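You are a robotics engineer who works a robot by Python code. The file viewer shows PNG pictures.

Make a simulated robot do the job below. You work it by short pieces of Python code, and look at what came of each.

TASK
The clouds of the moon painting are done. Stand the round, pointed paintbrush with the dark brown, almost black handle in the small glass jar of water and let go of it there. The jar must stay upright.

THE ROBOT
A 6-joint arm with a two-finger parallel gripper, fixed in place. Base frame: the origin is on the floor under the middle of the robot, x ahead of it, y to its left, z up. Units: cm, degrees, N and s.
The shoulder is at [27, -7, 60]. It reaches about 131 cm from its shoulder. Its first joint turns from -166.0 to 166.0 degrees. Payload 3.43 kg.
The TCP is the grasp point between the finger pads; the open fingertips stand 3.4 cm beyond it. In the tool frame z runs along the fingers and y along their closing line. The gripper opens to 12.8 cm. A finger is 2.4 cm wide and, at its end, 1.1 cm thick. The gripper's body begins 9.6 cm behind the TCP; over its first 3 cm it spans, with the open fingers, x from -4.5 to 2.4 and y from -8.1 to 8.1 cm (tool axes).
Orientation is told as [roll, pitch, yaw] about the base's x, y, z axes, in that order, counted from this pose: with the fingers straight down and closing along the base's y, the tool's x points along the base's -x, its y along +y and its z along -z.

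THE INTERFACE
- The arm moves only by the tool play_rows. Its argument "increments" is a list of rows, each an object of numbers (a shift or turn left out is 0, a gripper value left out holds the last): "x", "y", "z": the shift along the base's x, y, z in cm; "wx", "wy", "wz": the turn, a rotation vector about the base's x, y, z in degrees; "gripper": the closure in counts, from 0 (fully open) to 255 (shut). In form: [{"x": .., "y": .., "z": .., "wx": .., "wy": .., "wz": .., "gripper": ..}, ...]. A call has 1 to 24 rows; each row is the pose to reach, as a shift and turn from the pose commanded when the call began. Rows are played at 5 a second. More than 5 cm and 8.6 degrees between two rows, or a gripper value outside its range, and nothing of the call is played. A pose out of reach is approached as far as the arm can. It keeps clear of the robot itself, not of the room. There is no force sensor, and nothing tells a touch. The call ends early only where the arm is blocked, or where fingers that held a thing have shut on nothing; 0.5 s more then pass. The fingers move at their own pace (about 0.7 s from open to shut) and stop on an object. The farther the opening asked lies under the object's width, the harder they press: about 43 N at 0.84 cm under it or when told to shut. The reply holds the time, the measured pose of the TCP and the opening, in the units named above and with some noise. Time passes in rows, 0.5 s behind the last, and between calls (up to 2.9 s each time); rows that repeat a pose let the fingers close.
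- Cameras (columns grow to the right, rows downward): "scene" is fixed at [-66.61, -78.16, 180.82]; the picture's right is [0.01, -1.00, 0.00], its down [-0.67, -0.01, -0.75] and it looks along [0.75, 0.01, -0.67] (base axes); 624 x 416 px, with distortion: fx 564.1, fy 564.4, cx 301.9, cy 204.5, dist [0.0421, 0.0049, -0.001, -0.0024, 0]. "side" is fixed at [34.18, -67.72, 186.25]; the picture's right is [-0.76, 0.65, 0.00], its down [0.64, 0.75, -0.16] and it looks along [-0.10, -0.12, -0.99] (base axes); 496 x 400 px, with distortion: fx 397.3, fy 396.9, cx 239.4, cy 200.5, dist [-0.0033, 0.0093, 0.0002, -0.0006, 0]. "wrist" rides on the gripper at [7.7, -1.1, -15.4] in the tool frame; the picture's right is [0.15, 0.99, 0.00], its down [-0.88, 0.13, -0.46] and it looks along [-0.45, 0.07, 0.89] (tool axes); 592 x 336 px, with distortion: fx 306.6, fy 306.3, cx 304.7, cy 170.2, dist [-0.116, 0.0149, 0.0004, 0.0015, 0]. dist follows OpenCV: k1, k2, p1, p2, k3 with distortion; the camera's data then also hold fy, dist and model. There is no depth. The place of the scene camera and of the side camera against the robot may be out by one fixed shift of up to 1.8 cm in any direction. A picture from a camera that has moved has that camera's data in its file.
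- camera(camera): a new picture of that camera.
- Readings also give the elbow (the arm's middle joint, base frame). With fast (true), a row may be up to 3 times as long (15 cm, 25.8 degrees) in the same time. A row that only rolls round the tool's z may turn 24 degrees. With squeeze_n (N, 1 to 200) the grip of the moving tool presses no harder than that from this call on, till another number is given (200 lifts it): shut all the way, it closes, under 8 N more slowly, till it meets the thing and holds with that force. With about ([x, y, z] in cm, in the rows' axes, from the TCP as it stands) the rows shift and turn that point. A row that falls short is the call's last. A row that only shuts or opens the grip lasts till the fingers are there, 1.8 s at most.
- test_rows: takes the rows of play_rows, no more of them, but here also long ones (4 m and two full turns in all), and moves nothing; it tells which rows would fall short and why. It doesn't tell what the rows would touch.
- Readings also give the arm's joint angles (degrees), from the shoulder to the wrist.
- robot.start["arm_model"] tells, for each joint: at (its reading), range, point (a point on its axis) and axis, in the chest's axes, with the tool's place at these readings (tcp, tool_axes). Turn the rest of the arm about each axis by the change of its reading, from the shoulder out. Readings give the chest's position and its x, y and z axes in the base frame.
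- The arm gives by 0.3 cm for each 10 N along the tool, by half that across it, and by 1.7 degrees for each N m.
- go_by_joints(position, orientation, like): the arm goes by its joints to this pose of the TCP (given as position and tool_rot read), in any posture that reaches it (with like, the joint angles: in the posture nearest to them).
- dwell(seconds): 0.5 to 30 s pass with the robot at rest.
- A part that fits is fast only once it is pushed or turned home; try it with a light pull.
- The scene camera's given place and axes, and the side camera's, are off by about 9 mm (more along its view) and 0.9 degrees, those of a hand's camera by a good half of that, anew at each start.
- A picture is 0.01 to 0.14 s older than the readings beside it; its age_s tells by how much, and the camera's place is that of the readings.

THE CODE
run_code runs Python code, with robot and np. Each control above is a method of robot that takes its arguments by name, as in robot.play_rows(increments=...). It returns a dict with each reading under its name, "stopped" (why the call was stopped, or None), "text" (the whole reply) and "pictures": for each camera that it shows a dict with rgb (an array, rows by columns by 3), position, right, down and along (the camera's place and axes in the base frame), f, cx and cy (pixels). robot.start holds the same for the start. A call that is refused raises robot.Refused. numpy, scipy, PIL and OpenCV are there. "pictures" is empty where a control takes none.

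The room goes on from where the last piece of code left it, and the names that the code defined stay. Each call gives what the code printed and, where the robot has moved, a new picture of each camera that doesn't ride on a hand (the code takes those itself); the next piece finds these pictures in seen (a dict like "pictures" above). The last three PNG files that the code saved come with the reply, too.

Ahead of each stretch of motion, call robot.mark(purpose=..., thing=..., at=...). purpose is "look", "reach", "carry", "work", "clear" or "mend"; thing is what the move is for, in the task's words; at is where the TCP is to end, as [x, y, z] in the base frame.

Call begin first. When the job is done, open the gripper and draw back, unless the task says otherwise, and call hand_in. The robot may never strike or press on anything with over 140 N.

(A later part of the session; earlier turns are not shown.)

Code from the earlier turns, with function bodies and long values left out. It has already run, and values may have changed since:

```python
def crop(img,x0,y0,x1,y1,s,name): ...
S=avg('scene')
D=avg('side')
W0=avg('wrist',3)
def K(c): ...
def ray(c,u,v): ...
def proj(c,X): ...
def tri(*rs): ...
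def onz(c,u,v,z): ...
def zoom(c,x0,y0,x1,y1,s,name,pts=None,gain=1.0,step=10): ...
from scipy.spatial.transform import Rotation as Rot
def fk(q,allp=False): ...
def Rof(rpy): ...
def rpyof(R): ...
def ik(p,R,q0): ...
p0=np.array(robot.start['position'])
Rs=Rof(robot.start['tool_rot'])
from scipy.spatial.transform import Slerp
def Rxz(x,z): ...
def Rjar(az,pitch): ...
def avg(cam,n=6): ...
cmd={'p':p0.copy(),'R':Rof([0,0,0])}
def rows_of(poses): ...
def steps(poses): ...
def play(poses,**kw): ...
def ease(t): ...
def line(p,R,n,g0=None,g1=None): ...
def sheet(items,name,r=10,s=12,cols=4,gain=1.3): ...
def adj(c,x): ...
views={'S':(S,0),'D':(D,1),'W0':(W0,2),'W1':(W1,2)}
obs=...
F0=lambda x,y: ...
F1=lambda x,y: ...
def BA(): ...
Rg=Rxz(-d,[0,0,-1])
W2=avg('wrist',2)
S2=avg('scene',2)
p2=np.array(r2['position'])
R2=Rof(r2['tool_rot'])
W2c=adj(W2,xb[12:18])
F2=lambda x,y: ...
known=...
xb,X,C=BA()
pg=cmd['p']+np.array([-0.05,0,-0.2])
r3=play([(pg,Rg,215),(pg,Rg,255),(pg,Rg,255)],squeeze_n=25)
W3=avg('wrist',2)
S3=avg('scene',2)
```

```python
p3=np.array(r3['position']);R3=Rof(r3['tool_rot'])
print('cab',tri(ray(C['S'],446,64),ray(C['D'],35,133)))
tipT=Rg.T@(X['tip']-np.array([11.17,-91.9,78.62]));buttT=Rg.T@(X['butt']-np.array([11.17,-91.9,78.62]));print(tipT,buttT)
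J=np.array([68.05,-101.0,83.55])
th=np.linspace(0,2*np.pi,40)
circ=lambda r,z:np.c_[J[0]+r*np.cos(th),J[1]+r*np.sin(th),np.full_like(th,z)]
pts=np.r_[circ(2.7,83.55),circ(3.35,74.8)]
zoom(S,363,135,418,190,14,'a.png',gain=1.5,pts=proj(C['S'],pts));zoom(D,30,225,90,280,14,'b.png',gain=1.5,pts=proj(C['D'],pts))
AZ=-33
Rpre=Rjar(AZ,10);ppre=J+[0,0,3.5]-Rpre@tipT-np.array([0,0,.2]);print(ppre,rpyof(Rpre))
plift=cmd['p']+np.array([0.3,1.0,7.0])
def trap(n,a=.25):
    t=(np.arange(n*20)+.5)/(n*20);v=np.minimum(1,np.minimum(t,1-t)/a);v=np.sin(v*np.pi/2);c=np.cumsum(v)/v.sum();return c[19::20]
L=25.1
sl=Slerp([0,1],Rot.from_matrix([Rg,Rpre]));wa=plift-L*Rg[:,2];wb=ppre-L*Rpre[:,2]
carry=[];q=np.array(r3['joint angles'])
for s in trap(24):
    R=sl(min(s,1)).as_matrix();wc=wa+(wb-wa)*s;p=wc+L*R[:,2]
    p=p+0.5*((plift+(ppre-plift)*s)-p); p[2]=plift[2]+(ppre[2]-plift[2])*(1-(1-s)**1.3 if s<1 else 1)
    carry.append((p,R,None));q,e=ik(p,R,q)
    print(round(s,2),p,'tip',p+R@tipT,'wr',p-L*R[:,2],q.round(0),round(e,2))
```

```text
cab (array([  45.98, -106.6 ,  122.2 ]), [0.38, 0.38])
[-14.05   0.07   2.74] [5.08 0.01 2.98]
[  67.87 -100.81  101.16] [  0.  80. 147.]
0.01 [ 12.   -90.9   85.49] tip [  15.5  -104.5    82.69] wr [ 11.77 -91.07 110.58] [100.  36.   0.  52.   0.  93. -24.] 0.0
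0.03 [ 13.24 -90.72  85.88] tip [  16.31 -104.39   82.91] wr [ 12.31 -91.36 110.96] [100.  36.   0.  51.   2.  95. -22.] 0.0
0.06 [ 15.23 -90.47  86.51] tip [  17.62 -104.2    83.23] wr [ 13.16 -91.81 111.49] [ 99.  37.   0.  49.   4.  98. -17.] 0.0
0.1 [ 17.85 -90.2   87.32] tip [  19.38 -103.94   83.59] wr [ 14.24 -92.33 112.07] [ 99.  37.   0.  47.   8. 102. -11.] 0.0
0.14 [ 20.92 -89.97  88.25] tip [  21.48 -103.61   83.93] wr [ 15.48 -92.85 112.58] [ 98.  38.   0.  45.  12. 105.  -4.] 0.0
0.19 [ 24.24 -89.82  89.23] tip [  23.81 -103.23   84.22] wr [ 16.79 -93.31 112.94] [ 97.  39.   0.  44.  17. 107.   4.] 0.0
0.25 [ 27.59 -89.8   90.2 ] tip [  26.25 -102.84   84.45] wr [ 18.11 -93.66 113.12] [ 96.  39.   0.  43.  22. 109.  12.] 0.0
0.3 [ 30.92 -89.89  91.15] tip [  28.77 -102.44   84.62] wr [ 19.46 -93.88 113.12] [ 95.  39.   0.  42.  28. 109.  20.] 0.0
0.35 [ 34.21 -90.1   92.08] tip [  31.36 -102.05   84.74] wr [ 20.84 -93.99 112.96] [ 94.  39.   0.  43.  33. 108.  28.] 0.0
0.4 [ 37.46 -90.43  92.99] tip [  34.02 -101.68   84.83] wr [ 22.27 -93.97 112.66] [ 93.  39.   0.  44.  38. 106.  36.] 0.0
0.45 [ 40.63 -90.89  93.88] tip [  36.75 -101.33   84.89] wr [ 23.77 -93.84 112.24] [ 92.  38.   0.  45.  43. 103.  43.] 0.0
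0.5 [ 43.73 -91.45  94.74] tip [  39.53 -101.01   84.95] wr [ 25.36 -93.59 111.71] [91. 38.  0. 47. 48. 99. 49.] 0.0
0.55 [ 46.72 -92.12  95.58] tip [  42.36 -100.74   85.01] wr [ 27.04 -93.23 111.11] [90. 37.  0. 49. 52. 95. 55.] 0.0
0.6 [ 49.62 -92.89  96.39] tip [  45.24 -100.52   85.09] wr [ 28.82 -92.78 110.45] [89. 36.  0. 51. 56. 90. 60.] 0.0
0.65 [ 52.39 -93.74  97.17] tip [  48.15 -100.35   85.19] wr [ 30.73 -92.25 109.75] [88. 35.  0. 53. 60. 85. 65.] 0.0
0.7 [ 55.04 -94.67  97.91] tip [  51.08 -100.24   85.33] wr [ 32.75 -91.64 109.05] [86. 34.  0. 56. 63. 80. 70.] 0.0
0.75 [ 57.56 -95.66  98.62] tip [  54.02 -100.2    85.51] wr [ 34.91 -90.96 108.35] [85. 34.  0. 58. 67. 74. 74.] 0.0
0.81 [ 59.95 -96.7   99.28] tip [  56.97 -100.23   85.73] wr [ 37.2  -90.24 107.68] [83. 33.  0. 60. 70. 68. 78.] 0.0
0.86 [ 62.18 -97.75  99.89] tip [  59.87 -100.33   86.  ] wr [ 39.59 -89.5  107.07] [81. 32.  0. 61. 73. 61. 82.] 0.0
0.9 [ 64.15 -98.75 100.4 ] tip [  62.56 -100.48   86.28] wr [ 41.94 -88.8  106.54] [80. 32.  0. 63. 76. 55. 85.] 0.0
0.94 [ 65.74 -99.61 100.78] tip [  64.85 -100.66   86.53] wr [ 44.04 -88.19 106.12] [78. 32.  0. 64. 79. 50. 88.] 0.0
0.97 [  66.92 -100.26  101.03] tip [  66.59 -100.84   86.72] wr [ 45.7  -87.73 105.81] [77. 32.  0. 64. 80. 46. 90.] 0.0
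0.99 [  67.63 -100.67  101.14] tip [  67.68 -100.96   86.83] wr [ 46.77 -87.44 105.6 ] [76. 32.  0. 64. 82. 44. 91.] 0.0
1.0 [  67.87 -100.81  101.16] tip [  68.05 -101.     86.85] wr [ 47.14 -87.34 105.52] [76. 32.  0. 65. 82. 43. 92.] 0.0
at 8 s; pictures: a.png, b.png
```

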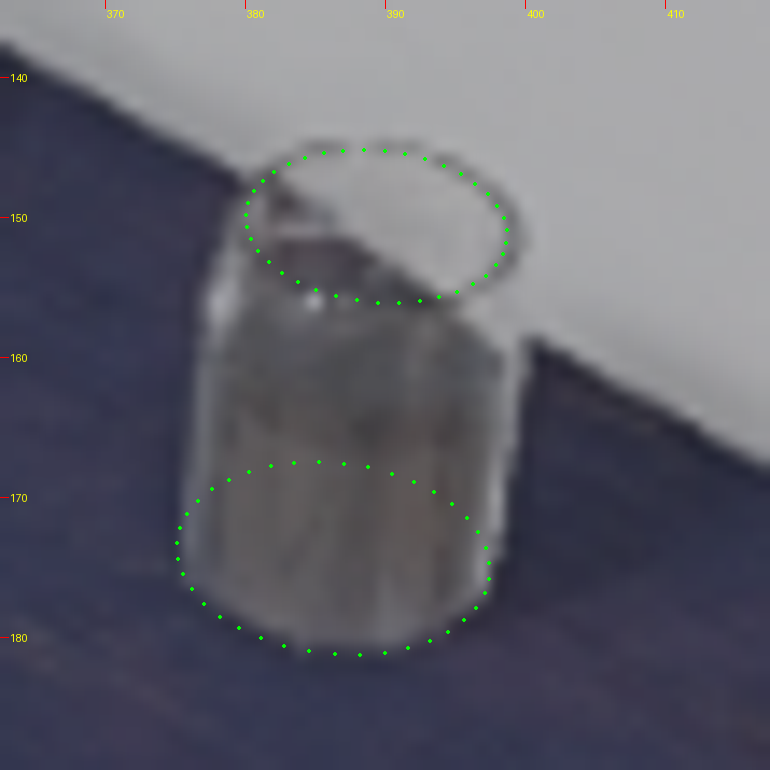

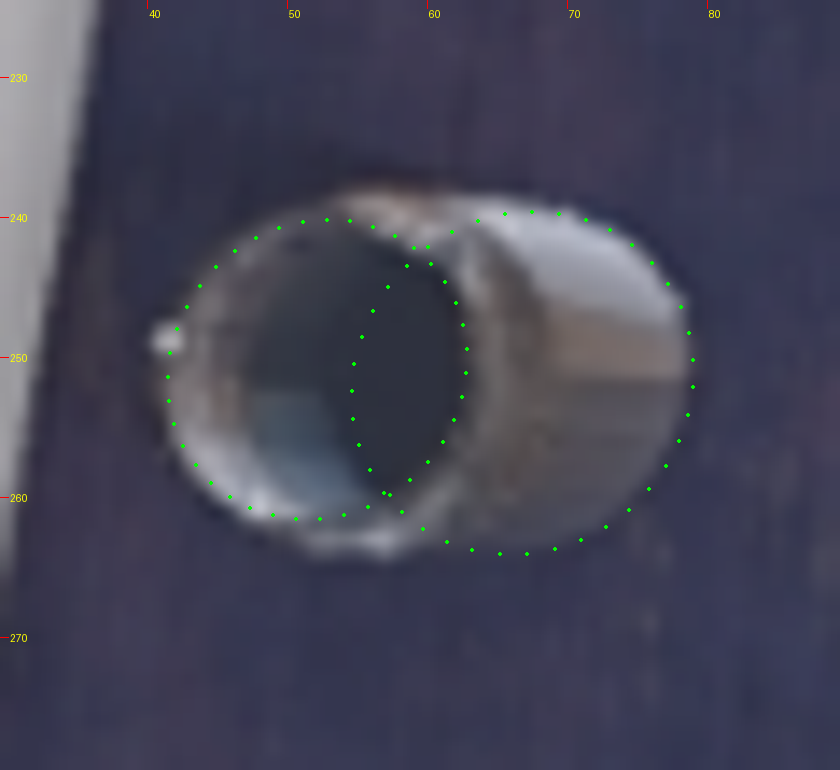

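```python
robot.mark(purpose='carry',thing='round, pointed paintbrush with the dark brown handle',at=[float(v) for v in ppre])
r4=play(line(plift,Rg,5))
W4=avg('wrist',2);S4=avg('scene',2);D4=avg('side',2)
p4=np.array(r4['position']);R4=Rof(r4['tool_rot'])
zoom(W4,255,40,365,260,4,'b.png',gain=1.3)
zoom(S4,338,270,448,345,9,'c.png',gain=1.3,pts=proj(C['S'],[p4+R4@tipT,p4+R4@buttT]))
print(steps(carry));print(robot.test_rows(increments=rows_of(carry))['text'])
```

```text
time_s: 9.9
position: [11.54, -90.92, 85.48]
tool_rot: [0.0, 0.1, -75.2]
width: 0.76
joint angles: [100.6, 35.1, 0.0, 52.1, 0.0, 92.7, -25.3]
elbow: [20.14, -42.99, 104.34]
joints allow a turn about the tool's z of: [190.0, -140.0]
chest position: [27.01, -0.23, 59.76]
chest axes: [[1.0, 0.0, -0.0009], [0.0, 1.0, 0.0034], [0.0009, -0.0034, 1.0]] 
stopped None cmd [ 11.58 -90.96  85.35] [  0.     0.   -75.23]
[3.49 7.53]
every row is in reach
at 10 s; pictures: scene, side, b.png, c.png
```

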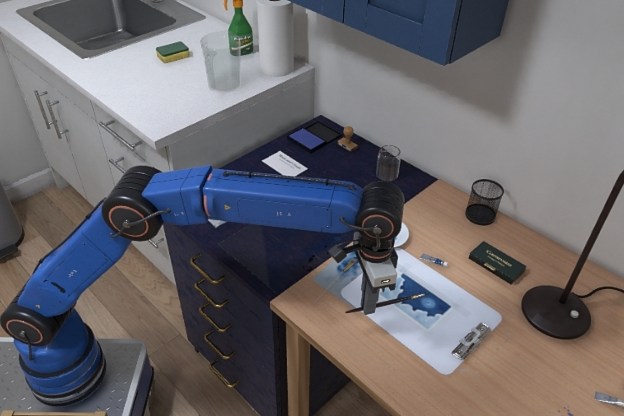

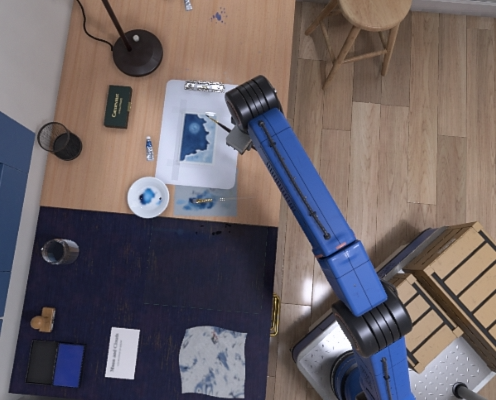

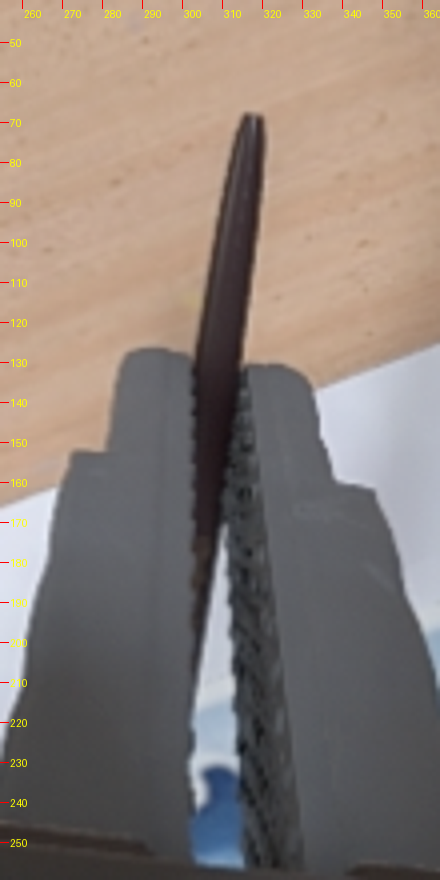

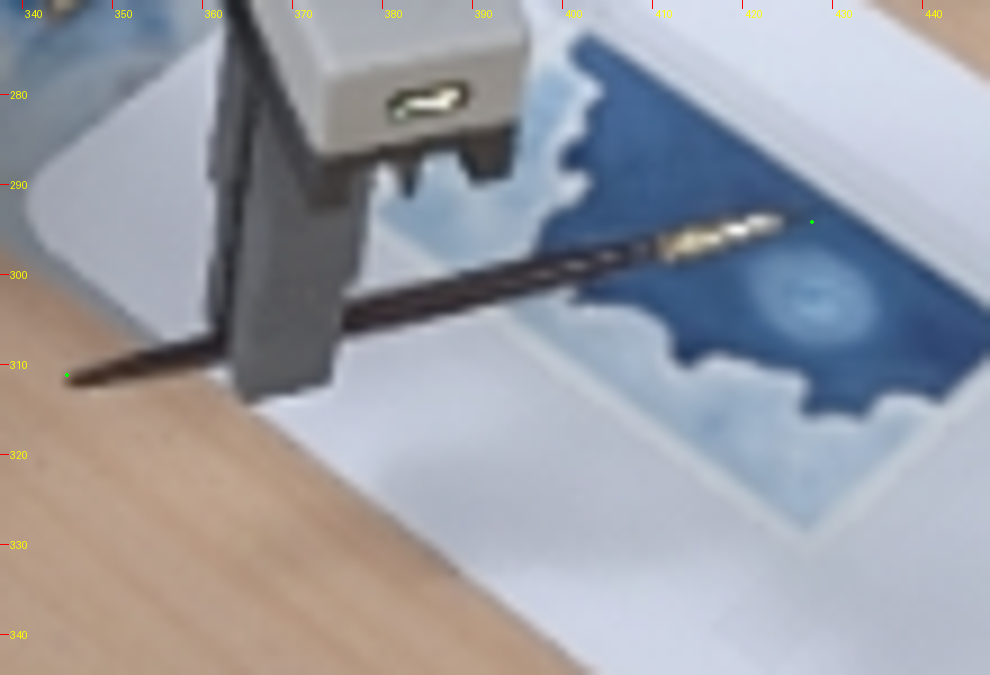

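```python
r5=play(carry)
W5=avg('wrist',2);S5=avg('scene',6);D5=avg('side',6)
p5=np.array(r5['position']);R5=Rof(r5['tool_rot'])
pts=[p5+R5@tipT,p5+R5@buttT,J]
print(pts,proj(C['S'],pts),proj(C['D'],pts))
zoom(W5,0,0,592,336,2,'a.png',step=50)
zoom(S5,345,75,435,190,9,'b.png',gain=1.3,pts=proj(C['S'],pts))
zoom(D5,0,205,110,295,9,'c.png',gain=1.5,pts=proj(C['D'],pts))
```

```text
time_s: 15.0
position: [67.95, -100.76, 101.45]
tool_rot: [0.8, 79.8, 147.9]
width: 0.76
joint angles: [75.9, 31.2, 0.0, 64.5, 81.3, 42.7, 92.3]
elbow: [35.12, -39.8, 106.57]
joints allow a turn about the tool's z of: [80.0, -260.0]
chest position: [27.04, -0.21, 59.74]
chest axes: [[1.0, 0.0, -0.0013], [0.0, 1.0, 0.0033], [0.0013, -0.0033, 1.0]] 
stopped None cmd [  67.87 -100.81  101.16] [  0.  80. 147.]
[array([  68.07, -100.96,   87.14]), array([  71.17, -102.84,  105.93]), array([  68.05, -101.  ,   83.55])] [[390.53 140.37]
 [404.04  75.8 ]
 [389.36 150.61]] [[ 45.46 250.59]
 [-18.51 250.47]
 [ 52.18 250.85]]
at 15 s; pictures: scene, side, a.png, b.png, c.png
```

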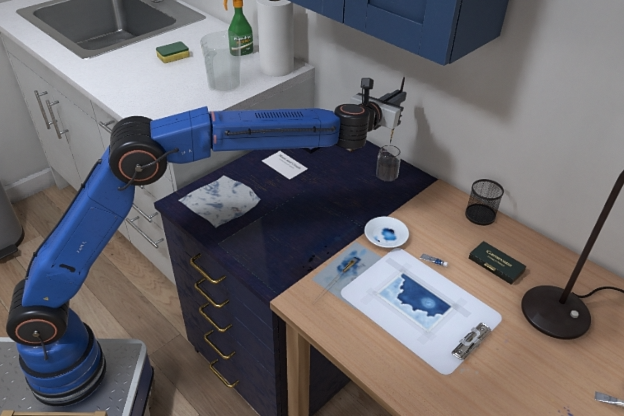

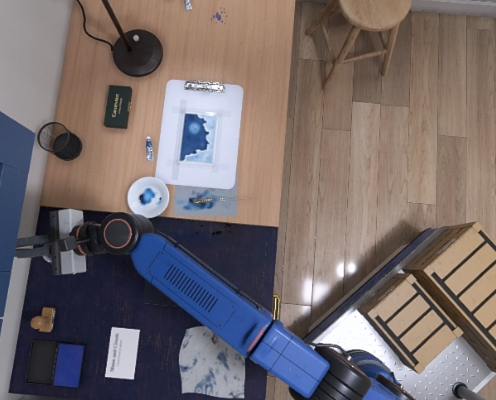

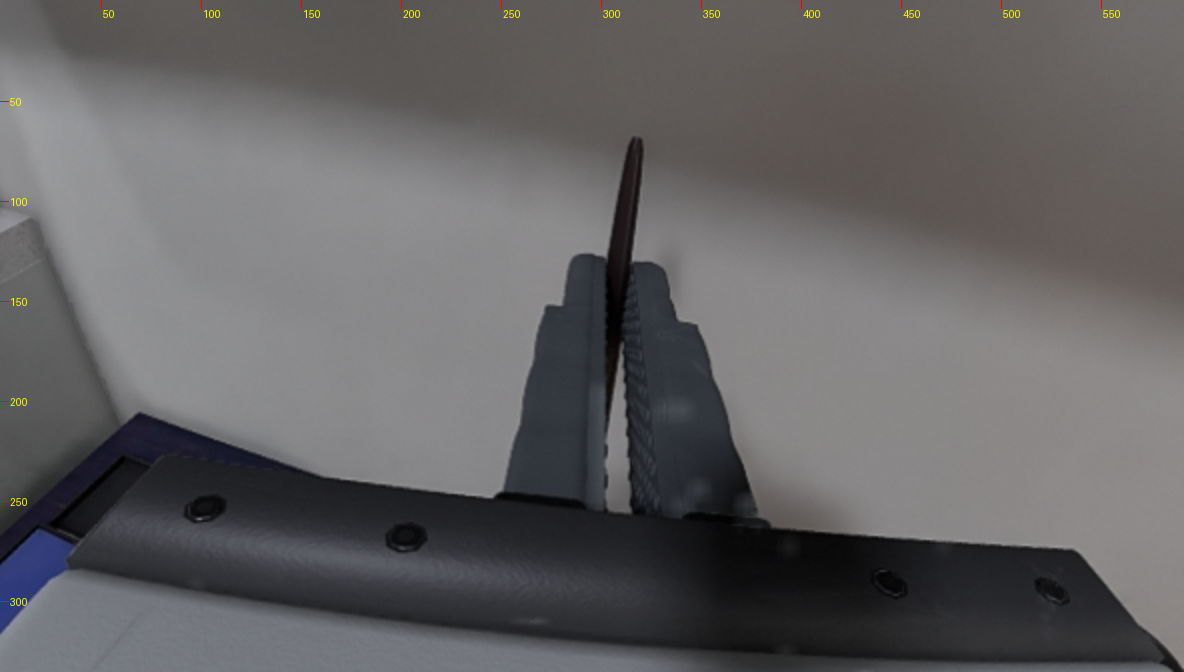

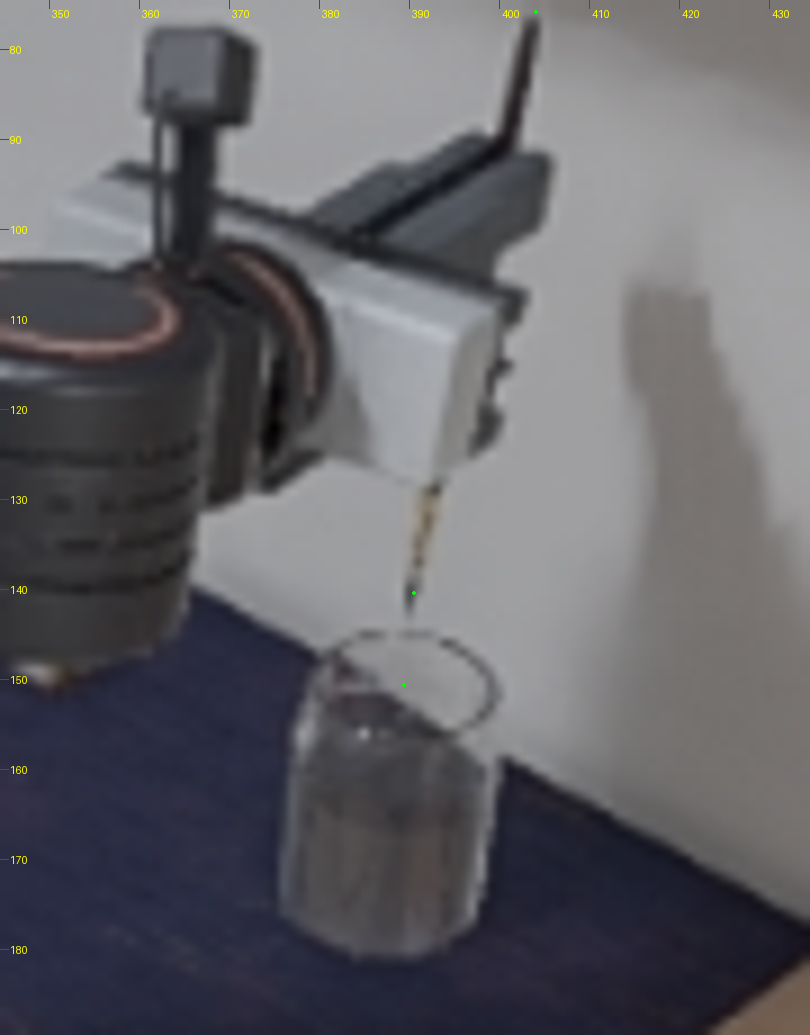

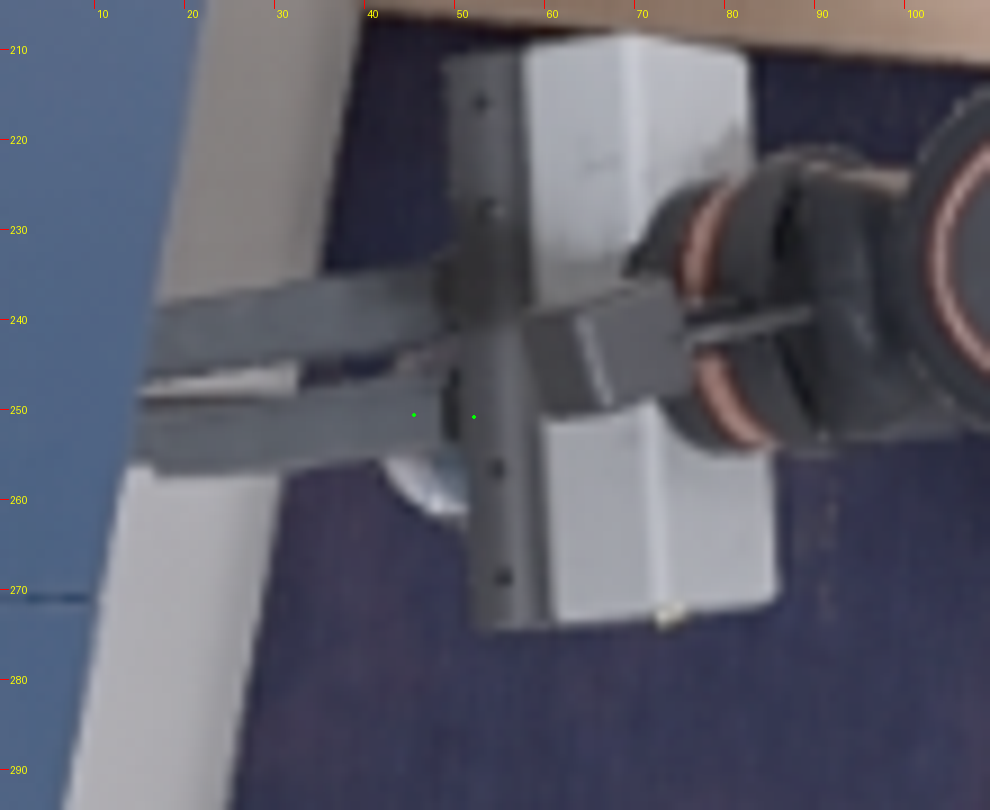

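```python
sheet([('W',W5,102.3,253.6),('W',W5,202.7,268.1),('W',W5,444.2,291),('W',W5,525.6,295),
('D',D5,53,216),('D',D5,53.8,227.7),('D',D5,54.7,256.6),('D',D5,55.5,268.7),
('S',S,122,302.5),('S',S,138.5,302.7),('S',S,179.3,303),('S',S,196.2,303.2)],'a.png',gain=1.6)
sheet([('far',W5,69.5,205.5),('butt',S5,403.7,76.8),('tip',S5,389.8,143),('ferr',S5,392.8,129.3),('butt',W5,318,68.5),('butt',S4,344.7,312),('ferr',S4,410.8,297.3),('ferr2',S4,424.3,293.8),('ferr',D4,216,120),('tip',D4,204,112)],'b.png',gain=1.4)
```

```text
at 15 s; pictures: a.png, b.png
```

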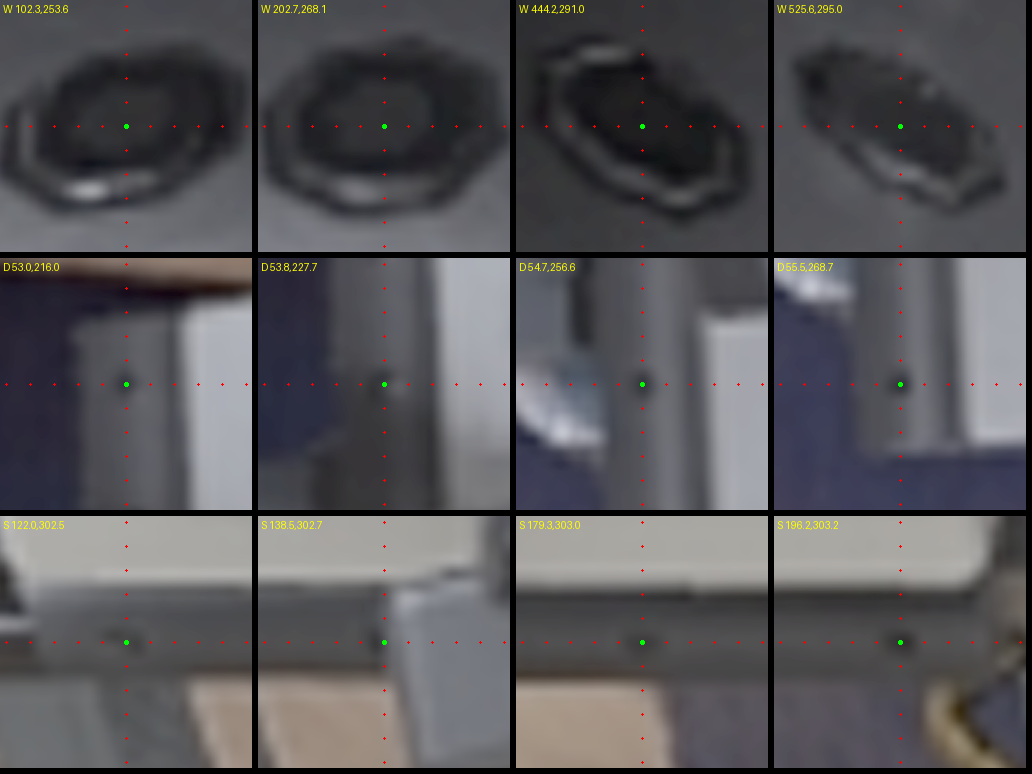

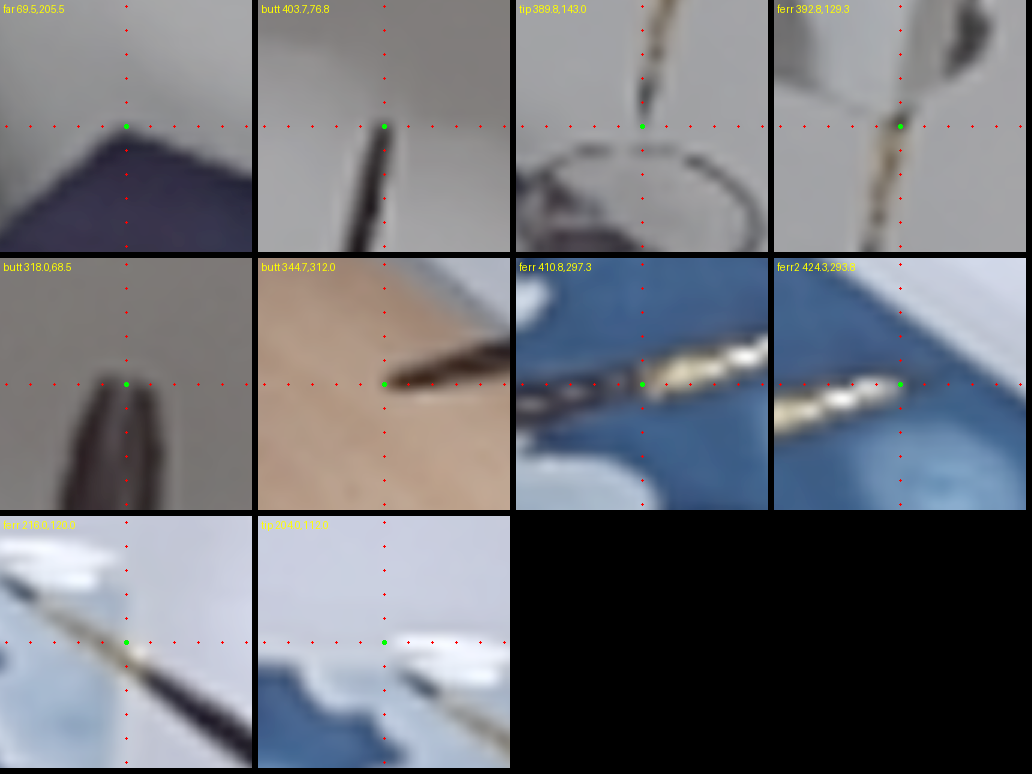

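```python
def tray(c,uv,p,R):
    o,dd=ray(c,*uv);return R.T@(o-p),R.T@dd
W5c=adj(W5,xb[12:18])
sw=[(102.3,253.6),(202.7,268.1),(444.2,291),(525.6,295)];sd_=[(53,216),(53.8,227.7),(54.7,256.6),(55.5,268.7)];ss=[(196.2,303.2),(179.3,303),(139,302.7),(121.7,302.5)]
scr=[]
for a,b,c in zip(sw,sd_,ss):
    t2=tri(tray(C['W0'],a,p0,Rs),tray(C['S'],c,p0,Rs),tray(C['D'],b,p5,R5));scr.append(t2[0])
    o,dd=tray(C['D'],b,p5,R5);o2,d2=tray(C['S'],c,p0,Rs);o3,d3=tray(W5c,a,p5,R5)
    print(t2,o+dd*(2.4-o[0])/dd[0],o2+d2*(2.4-o2[0])/d2[0],o3+d3*(2.4-o3[0])/d3[0])
scr=np.array(scr);a_=(scr[3,1]-scr[0,1])/2;b_=(scr[2,1]-scr[1,1])/2
scr=np.array([[scr[:,0].mean(),y,scr[:,2].mean()] for y in(-a_,-b_,b_,a_)]);print(scr)
known2=list(known)
known+=[('D',p5+R5@t,uv,.7) for t,uv in zip(scr,sd_)]+[('S',p0+Rs@t,uv,1.) for t,uv in zip(scr,ss)]
views['W5']=(W5,2);obs['far'][1]['W5']=(69.5,205.3)
bt=tri(tray(C['S'],(403.7,76.8),p5,R5),tray(W5c,(318,68.5),p5,R5),tray(C['S'],(344.9,312),p4,R4));print('butt',bt)
known+=[('S',p5+R5@np.array([5.03,0,3.1]),(403.7,76.8),.6)]
xb,X,C=BA()
print('butt',tri(tray(C['S'],(403.7,76.8),p5,R5),tray(C['W5'],(318,68.5),p5,R5),tray(C['S'],(344.9,312),p4,R4)))
print('ferr',tri(tray(C['S'],(392.8,129.3),p5,R5),tray(C['D'],(217.4,122.9),p4,R4),tray(C['S'],(410.8,297.3),p4,R4)))
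print('ferr2',tri(tray(C['S'],(390.5,139),p5,R5),tray(C['D'],(208.5,116.6),p4,R4),tray(C['S'],(424.3,293.8),p4,R4)))
print('tip',tri(tray(C['S'],(389.8,143),p5,R5),tray(C['D'],(205,114.2),p4,R4)))
```

```text
(array([  6.68,  -1.35, -14.52]), [0.63, 5.14, 5.63]) [  2.4    5.19 -11.02] [  2.4   -5.38 -10.49] [  2.4   -5.15 -10.37]
(array([  4.93,  -1.12, -12.97]), [0.98, 2.6, 3.49]) [  2.4    2.8  -11.06] [  2.4   -2.95 -10.48] [  2.4   -2.8  -10.37]
(array([  8.6 ,  -1.8 , -16.43]), [0.34, 2.29, 1.97]) [  2.4   -2.96 -10.93] [  2.4    2.83 -10.44] [  2.4    2.93 -10.37]
(array([  9.84,  -2.53, -17.66]), [1.23, 4.47, 3.43]) [  2.4   -5.35 -10.97] [  2.4    5.31 -10.43] [  2.4    5.28 -10.37]
[[  7.51   0.59 -15.4 ]
 [  7.51   0.34 -15.4 ]
 [  7.51  -0.34 -15.4 ]
 [  7.51  -0.59 -15.4 ]]
butt (array([ 4.99, -0.05,  3.09]), [0.22, 0.08, 0.15])
chi2 7752.758501550097 134
[[-3.38  1.3   0.44  0.78  1.13 -0.88]
 [ 2.27 -1.81  1.62 -0.58 -1.1   0.04]
 [-0.2  -0.06  0.07 -0.18  0.16  0.33]]
z b,d,c [75.5  75.11 75.13] [0.12 0.13 0.22]
butt [  9.88 -86.98  75.49] [0.05 0.05 0.18]
ferr [  13.6  -101.47   75.9 ] [0.07 0.09 0.16]
ferr2 [  14.33 -104.29   75.93] [0.08 0.1  0.16]
tip [  14.68 -105.39   76.09] [0.08 0.14 0.21]
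moon [  18.71 -106.13   75.51] [0.08 0.09 0.13]
pk1 [ 18.23 -99.68  75.51] [0.07 0.08 0.13]
pk2 [  16.28 -102.38   75.5 ] [0.07 0.08 0.13]
pk3 [  15.4  -108.86   75.48] [0.08 0.09 0.13]
pc1 [  17.89 -111.36   75.48] [0.1  0.1  0.13]
pc2 [  27.96 -101.42   75.51] [0.11 0.1  0.13]
blotF [ 25.71 -78.81  75.12] [0.09 0.06 0.13]
blotB [ 38.96 -90.36  75.12] [0.11 0.08 0.13]
deskF [ 18.65 -68.93  75.08] [0.1  0.07 0.13]
deskB [  66.31 -116.77   75.14] [0.17 0.13 0.14]
far [101.44 -81.8   75.12] [0.3  0.11 0.23]
c1 [ 74.08 -63.2   75.12] [0.2  0.12 0.22]
c2 [ 79.74 -68.68  75.13] [0.22 0.12 0.22]
c3 [ 70.51 -77.73  75.12] [0.19 0.11 0.22]
c4 [ 64.98 -72.17  75.12] [0.18 0.1  0.22]
rim [  67.46 -101.1    84.51] [0.2  0.12 0.25]
jbase [  68.   -101.58   75.17] [0.2  0.12 0.22]
pc3 [ 21.3  -94.82  75.49] [0.08 0.07 0.13]
butt (array([ 5.27, -0.1 ,  3.15]), [0.12, 0.22, 0.19])
ferr (array([-9.89,  0.01,  2.62]), [0.24, 0.24, 0.05])
ferr2 (array([-12.9 ,   0.03,   2.33]), [0.27, 0.3, 0.12])
tip (array([-14.34,  -0.17,   3.09]), [0.32, 0.32])
at 15 s; pictures: none, as the robot has not moved
```

```python
known=list(known2)
scr=np.array([[2.4,y,-10.4] for y in(-5.25,-2.87,2.87,5.25)])
known+=[('D',p5+R5@t,uv,.8) for t,uv in zip(scr,sd_[::-1])]+[('S',p0+Rs@t,uv,1.) for t,uv in zip(scr,ss)]
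known+=[('S',p5+R5@np.array([5.03,0,3.1]),(403.7,76.8),.6)]
xb,X,C=BA()
print('butt',tri(tray(C['S'],(403.7,76.8),p5,R5),tray(C['W5'],(318,68.5),p5,R5),tray(C['S'],(344.9,312),p4,R4)))
print('ferr',tri(tray(C['S'],(392.8,129.3),p5,R5),tray(C['D'],(217.4,122.9),p4,R4),tray(C['S'],(410.8,297.3),p4,R4)))
print('ferr2',tri(tray(C['S'],(390.5,139),p5,R5),tray(C['D'],(208.5,116.6),p4,R4),tray(C['S'],(424.3,293.8),p4,R4)))
print('tip',tri(tray(C['S'],(389.8,143),p5,R5),tray(C['D'],(205,114.2),p4,R4)))
```

```text
chi2 64.05898232262368 134
[[-0.29  0.51  0.48  0.53 -0.05 -0.25]
 [-0.8  -0.8   0.39 -0.2   0.4  -0.23]
 [-0.21 -0.05  0.1  -0.22  0.22  0.27]]
z b,d,c [75.19 74.77 74.67] [0.12 0.13 0.22]
butt [  9.93 -87.01  75.56] [0.05 0.05 0.18]
ferr [  13.77 -101.61   75.65] [0.07 0.09 0.16]
ferr2 [  14.52 -104.44   75.67] [0.08 0.1  0.16]
tip [  14.89 -105.6    75.76] [0.08 0.14 0.2 ]
moon [  18.94 -106.28   75.2 ] [0.08 0.09 0.12]
pk1 [ 18.46 -99.81  75.21] [0.07 0.08 0.12]
pk2 [  16.49 -102.53   75.2 ] [0.07 0.08 0.12]
pk3 [  15.6  -109.03   75.18] [0.08 0.09 0.12]
pc1 [  18.12 -111.5    75.17] [0.1  0.1  0.12]
pc2 [  28.27 -101.47   75.19] [0.11 0.09 0.13]
blotF [ 26.01 -78.73  74.78] [0.09 0.06 0.13]
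blotB [ 39.4  -90.35  74.76] [0.11 0.08 0.13]
deskF [ 18.98 -68.89  74.76] [0.1  0.07 0.13]
deskB [  66.57 -116.44   74.76] [0.16 0.13 0.13]
far [101.7  -81.49  74.66] [0.29 0.11 0.22]
c1 [ 74.72 -62.85  74.67] [0.19 0.12 0.22]
c2 [ 80.31 -68.34  74.67] [0.21 0.12 0.22]
c3 [ 71.07 -77.45  74.66] [0.19 0.11 0.22]
c4 [ 65.59 -71.9   74.66] [0.17 0.1  0.22]
rim [  68.38 -101.16   83.49] [0.19 0.12 0.25]
jbase [  68.41 -101.34   74.69] [0.19 0.12 0.22]
pc3 [ 21.55 -94.96  75.18] [0.08 0.07 0.12]
butt (array([4.98, 0.02, 3.28]), [0.09, 0.03, 0.06])
ferr (array([-10.24,   0.14,   2.77]), [0.15, 0.08, 0.09])
ferr2 (array([-13.26,   0.14,   2.49]), [0.1, 0.13, 0.05])
tip (array([-14.16,   0.4 ,   1.75]), [0.14, 0.14])
at 15 s; pictures: none, as the robot has not moved
```

```python
J=np.array([68.4,-101.2,83.5]);tipT=np.array([-14.45,0.15,2.45]);buttT=np.array([5.0,0,3.25])
h=np.array([np.cos(np.radians(AZ)),np.sin(np.radians(AZ)),0])
off=np.array([0.03,0.05,0.25])
Rend=Rjar(AZ,18);tipE=np.array([J[0],J[1],75.65])-1.25*h;pend=tipE-Rend@tipT
ins=line(pend-off,Rend,11)
for p,R,_ in ins:
    t=p+off+R@tipT;b=p+off+R@buttT;c=t+(b-t)*(J[2]-t[2])/(b[2]-t[2]);print(p,'tip',t-J,'at rim',(c-J)@h,(c-J)@np.array([-h[1],h[0],0]))
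robot.mark(purpose='carry',thing='round, pointed paintbrush into the small glass jar of water',at=[float(v) for v in pend])
r6=play(ins)
W6=avg('wrist',2);S6=avg('scene',6);D6=avg('side',6)
p6=np.array(r6['position']);R6=Rof(r6['tool_rot'])
pts=np.r_[[p6+R6@tipT,p6+R6@buttT],circ(2.7,83.5)[::3]];print(pts[:2])
zoom(W6,0,0,592,336,2,'a.png',step=50)
zoom(S6,345,90,435,195,9,'b.png',gain=1.3,pts=proj(C['S'],pts))
zoom(D6,0,205,110,295,9,'c.png',gain=1.5,pts=proj(C['D'],pts))
```

```text
[  67.9  -100.83  100.9 ] tip [-0.67  0.38  3.  ] at rim -1.4330966965339864 -0.071756450671486
[  67.99 -100.88  100.18] tip [-0.69  0.4   2.28] at rim -1.3269465475250493 -0.06298383843696437
[  68.11 -100.95   99.11] tip [-0.73  0.43  1.21] at rim -1.143852880084159 -0.0498525271508403
[  68.27 -101.05   97.78] tip [-0.78  0.46 -0.11] at rim -0.8766712831339091 -0.03357315371948717
[  68.44 -101.15   96.3 ] tip [-0.83  0.51 -1.58] at rim -0.5251419683844726 -0.015356552122907548
[  68.62 -101.26   94.77] tip [-0.88  0.55 -3.09] at rim -0.10127994714953055 0.003576643232427438
[  68.8  -101.37   93.29] tip [-0.93  0.59 -4.54] at rim 0.36761498655995795 0.02198509211697094
[  68.95 -101.46   91.96] tip [-0.98  0.63 -5.84] at rim 0.8384409189307549 0.038597757559563635
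[  69.08 -101.54   90.88] tip [-1.02  0.65 -6.89] at rim 1.2545072512661644 0.052111002595006777
[  69.16 -101.59   90.16] tip [-1.04  0.67 -7.59] at rim 1.5507837834752771 0.061195814371390614
[  69.19 -101.61   89.9 ] tip [-1.05  0.68 -7.85] at rim 1.6624212828223248 0.06451759375903342
time_s: 18.2
position: [69.04, -101.48, 90.12]
tool_rot: [-0.1, 72.0, 147.0]
width: 0.76
joint angles: [74.9, 33.9, 0.0, 69.2, 77.7, 40.6, 90.5]
elbow: [36.3, -41.23, 104.94]
joints allow a turn about the tool's z of: [80.0, -260.0]
chest position: [27.04, -0.22, 59.74]
chest axes: [[1.0, 0.0, -0.0014], [0.0, 1.0, 0.0034], [0.0014, -0.0034, 1.0]] 
stopped None cmd [  69.19 -101.61   89.9 ] [  0.  72. 147.]
[[  67.17 -100.44   75.62]
 [  72.93 -104.     93.87]]
at 18 s; pictures: scene, side, a.png, b.png, c.png
```

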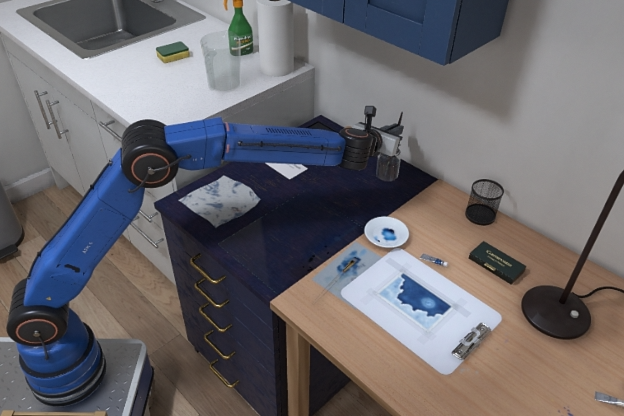

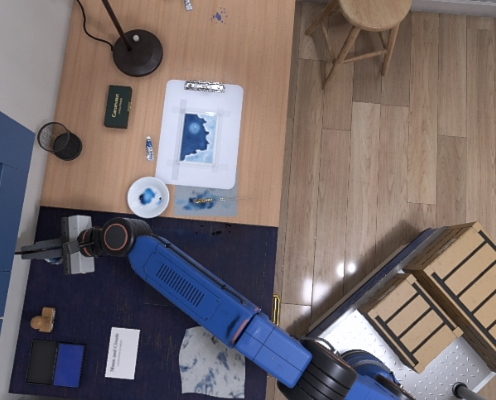

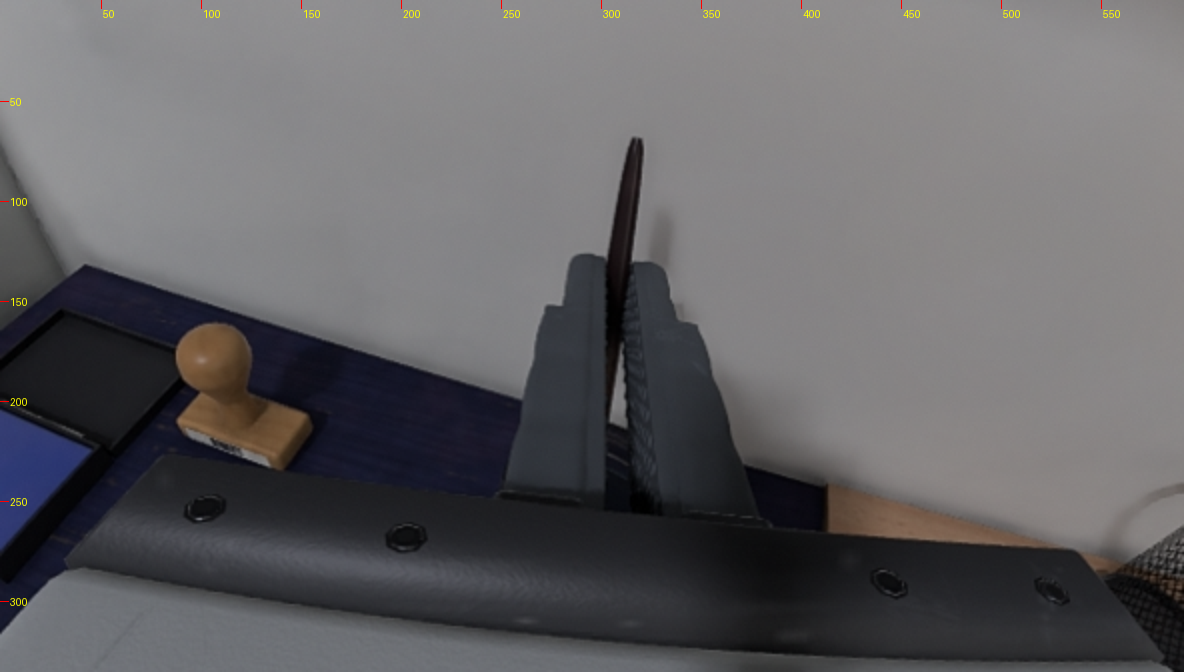

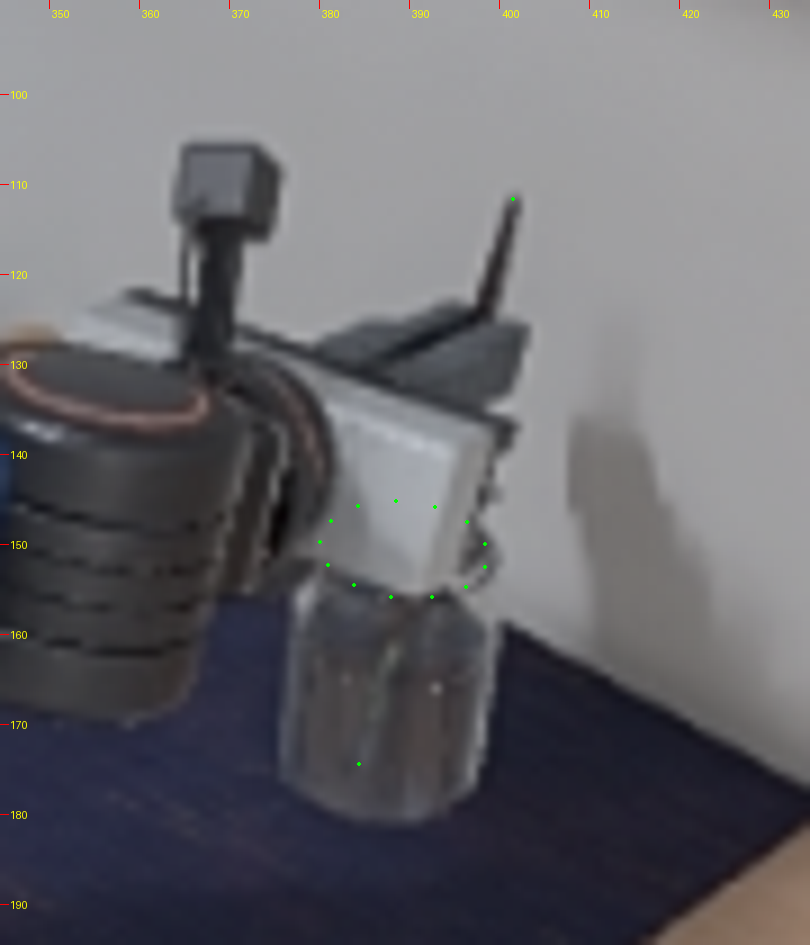

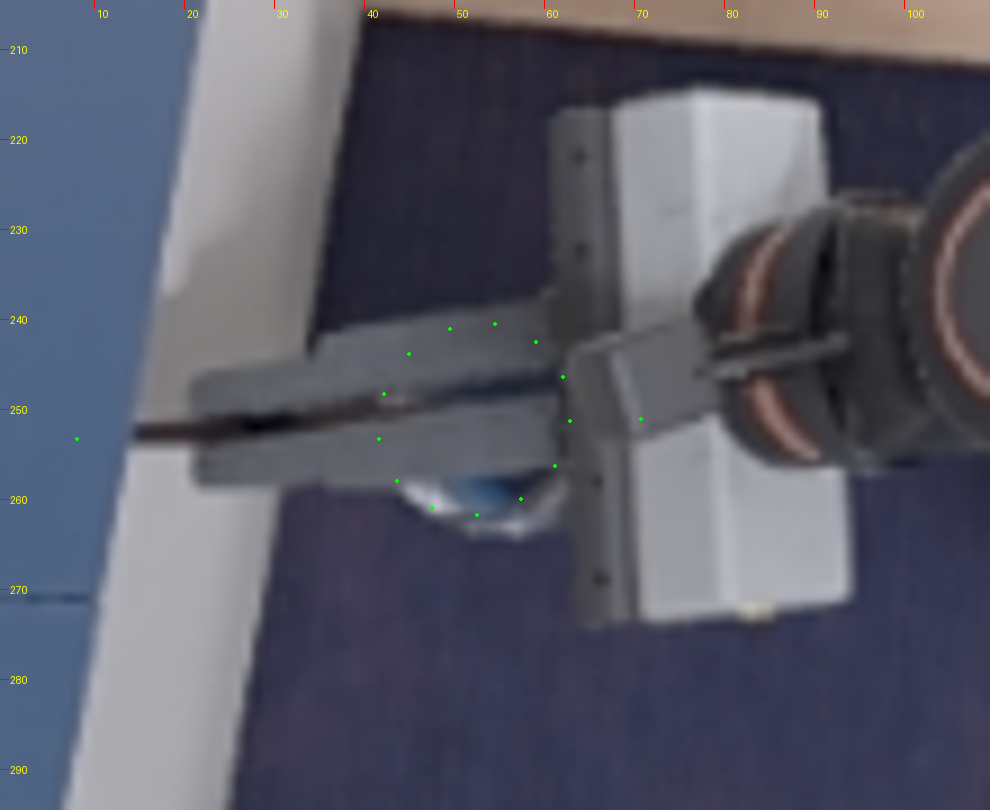

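```python
pback=cmd['p']-14*h+np.array([0,0,7.0])
robot.mark(purpose='clear',thing='round, pointed paintbrush in the small glass jar of water',at=[float(v) for v in pback+off])
r7=play([(cmd['p'],cmd['R'],g_) for g_ in (228,205,170)])
W7=avg('wrist',2);S7=avg('scene',4);D7=avg('side',4)
zoom(W7,0,0,592,336,2,'a.png',step=50,gain=1.3)
zoom(S7,345,90,435,195,9,'b.png',gain=1.3)
zoom(D7,0,205,110,295,9,'c.png',gain=1.5)
```

```text
time_s: 19.3
position: [69.02, -101.47, 90.07]
tool_rot: [-0.2, 71.8, 146.9]
width: 4.24
joint angles: [74.9, 33.9, 0.0, 69.2, 77.4, 40.6, 90.8]
elbow: [36.3, -41.23, 104.94]
joints allow a turn about the tool's z of: [80.0, -260.0]
chest position: [27.04, -0.22, 59.74]
chest axes: [[1.0, 0.0, -0.0014], [0.0, 1.0, 0.0034], [0.0014, -0.0034, 1.0]] 
stopped None cmd [  69.19 -101.61   89.9 ] [  0.  72. 147.]
at 19 s; pictures: scene, side, a.png, b.png, c.png
```

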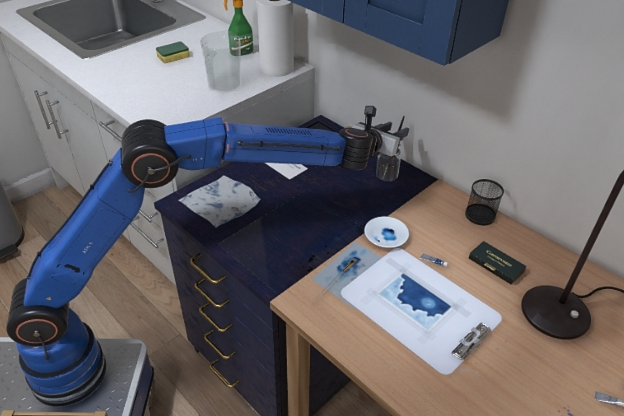

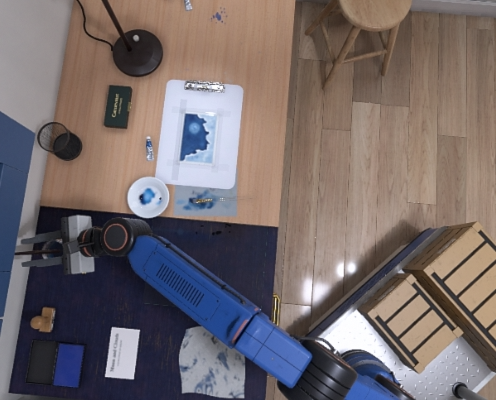

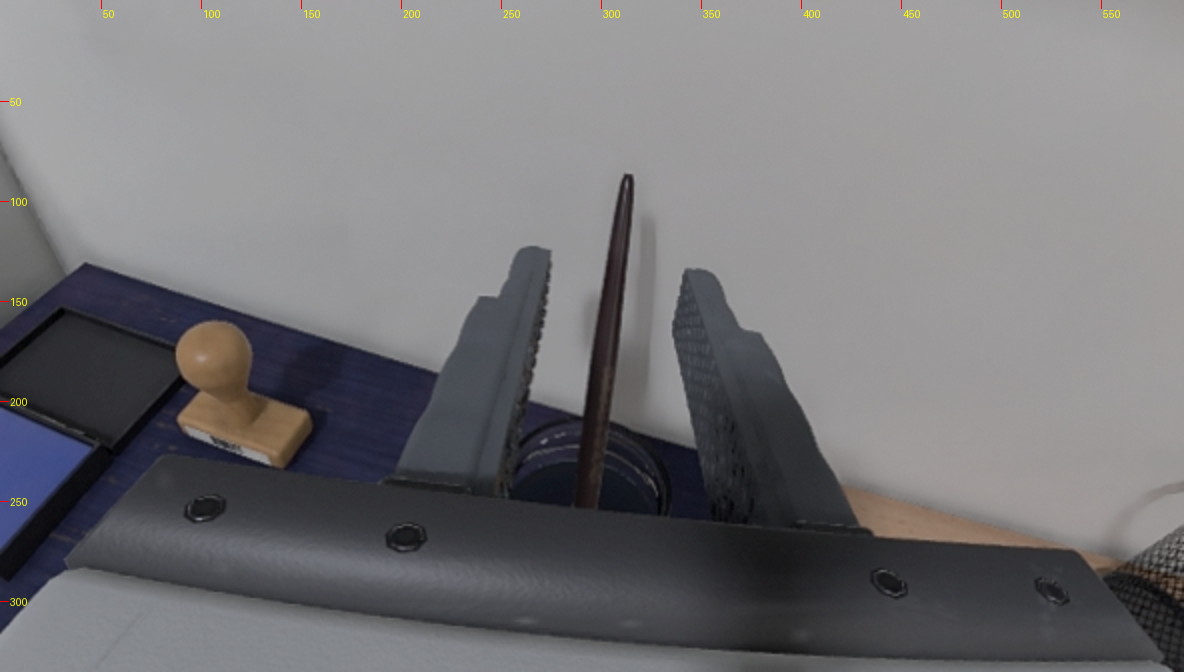

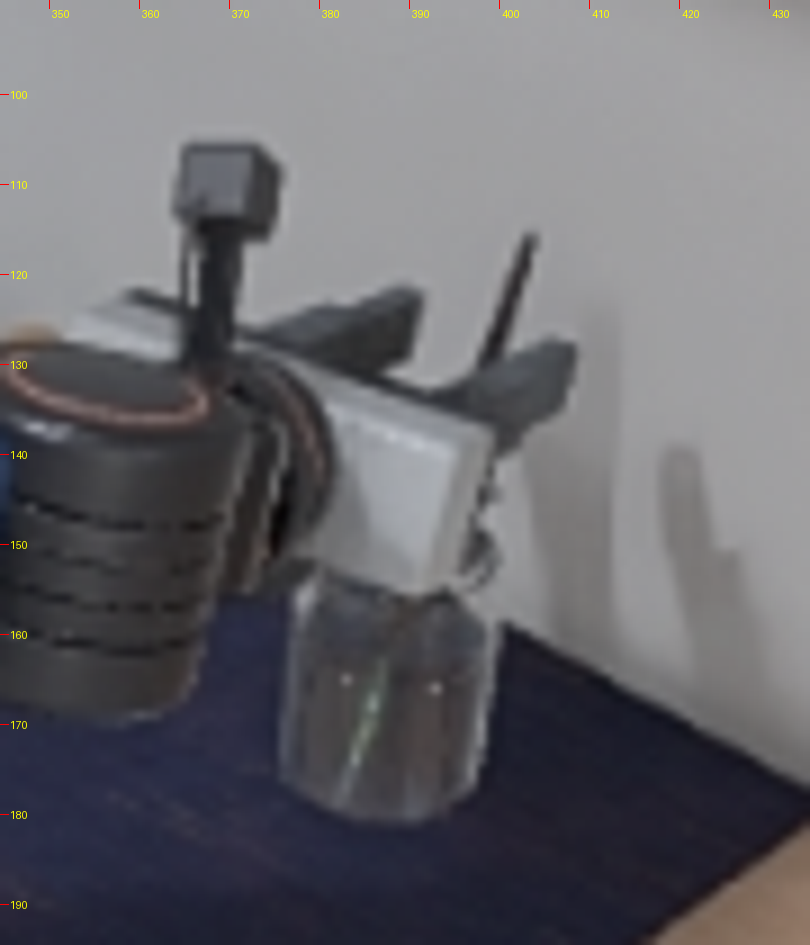

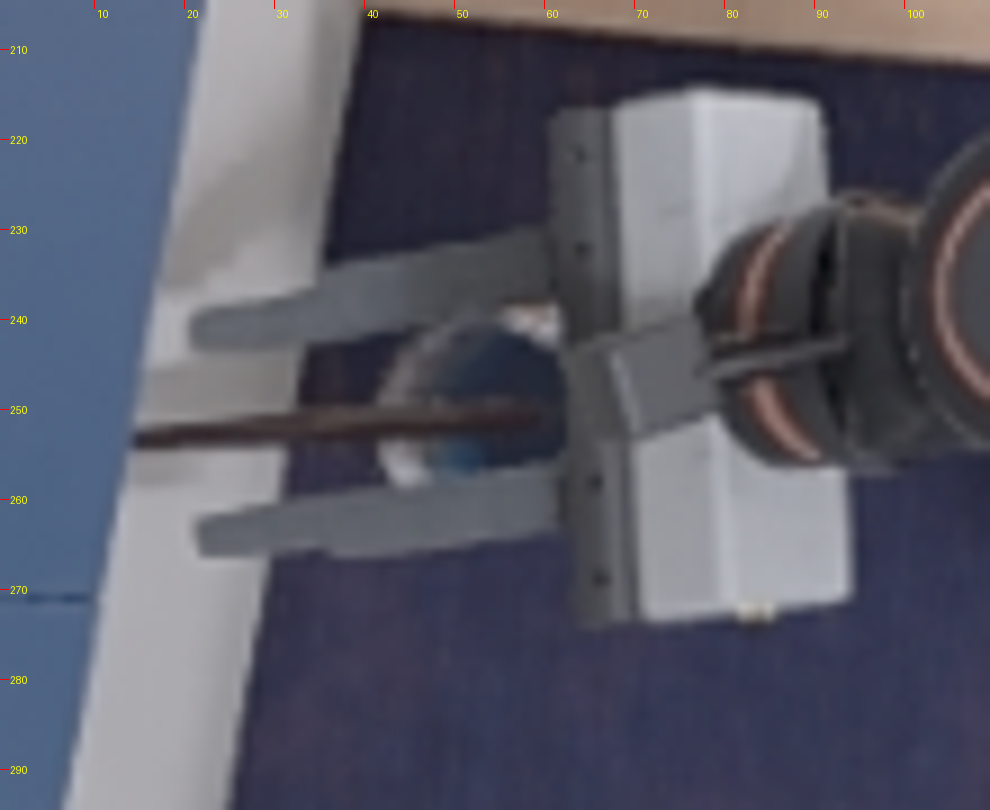

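```python
back=line(pback,Rend,8,170,0);print(steps(back))
r8=play(back)
W8=avg('wrist',3);S8=avg('scene',6);D8=avg('side',6)
zoom(W8,0,0,592,336,2,'a.png',step=50,gain=1.3)
zoom(S8,345,95,435,195,9,'b.png',gain=1.3)
zoom(D8,0,205,110,295,9,'c.png',gain=1.5)
```

```text
[2.87 0.  ]
time_s: 21.4
position: [57.37, -93.83, 97.28]
tool_rot: [-0.2, 72.0, 147.1]
width: 12.74
joint angles: [82.2, 22.1, 0.0, 80.1, 76.9, 47.8, 89.4]
elbow: [30.63, -32.71, 111.11]
joints allow a turn about the tool's z of: [80.0, -260.0]
chest position: [27.04, -0.2, 59.75]
chest axes: [[1.0, 0.0, -0.0012], [0.0, 1.0, 0.003], [0.0012, -0.003, 1.0]] 
stopped None cmd [ 57.45 -93.98  96.9 ] [  0.  72. 147.]
at 21 s; pictures: scene, side, a.png, b.png, c.png
```

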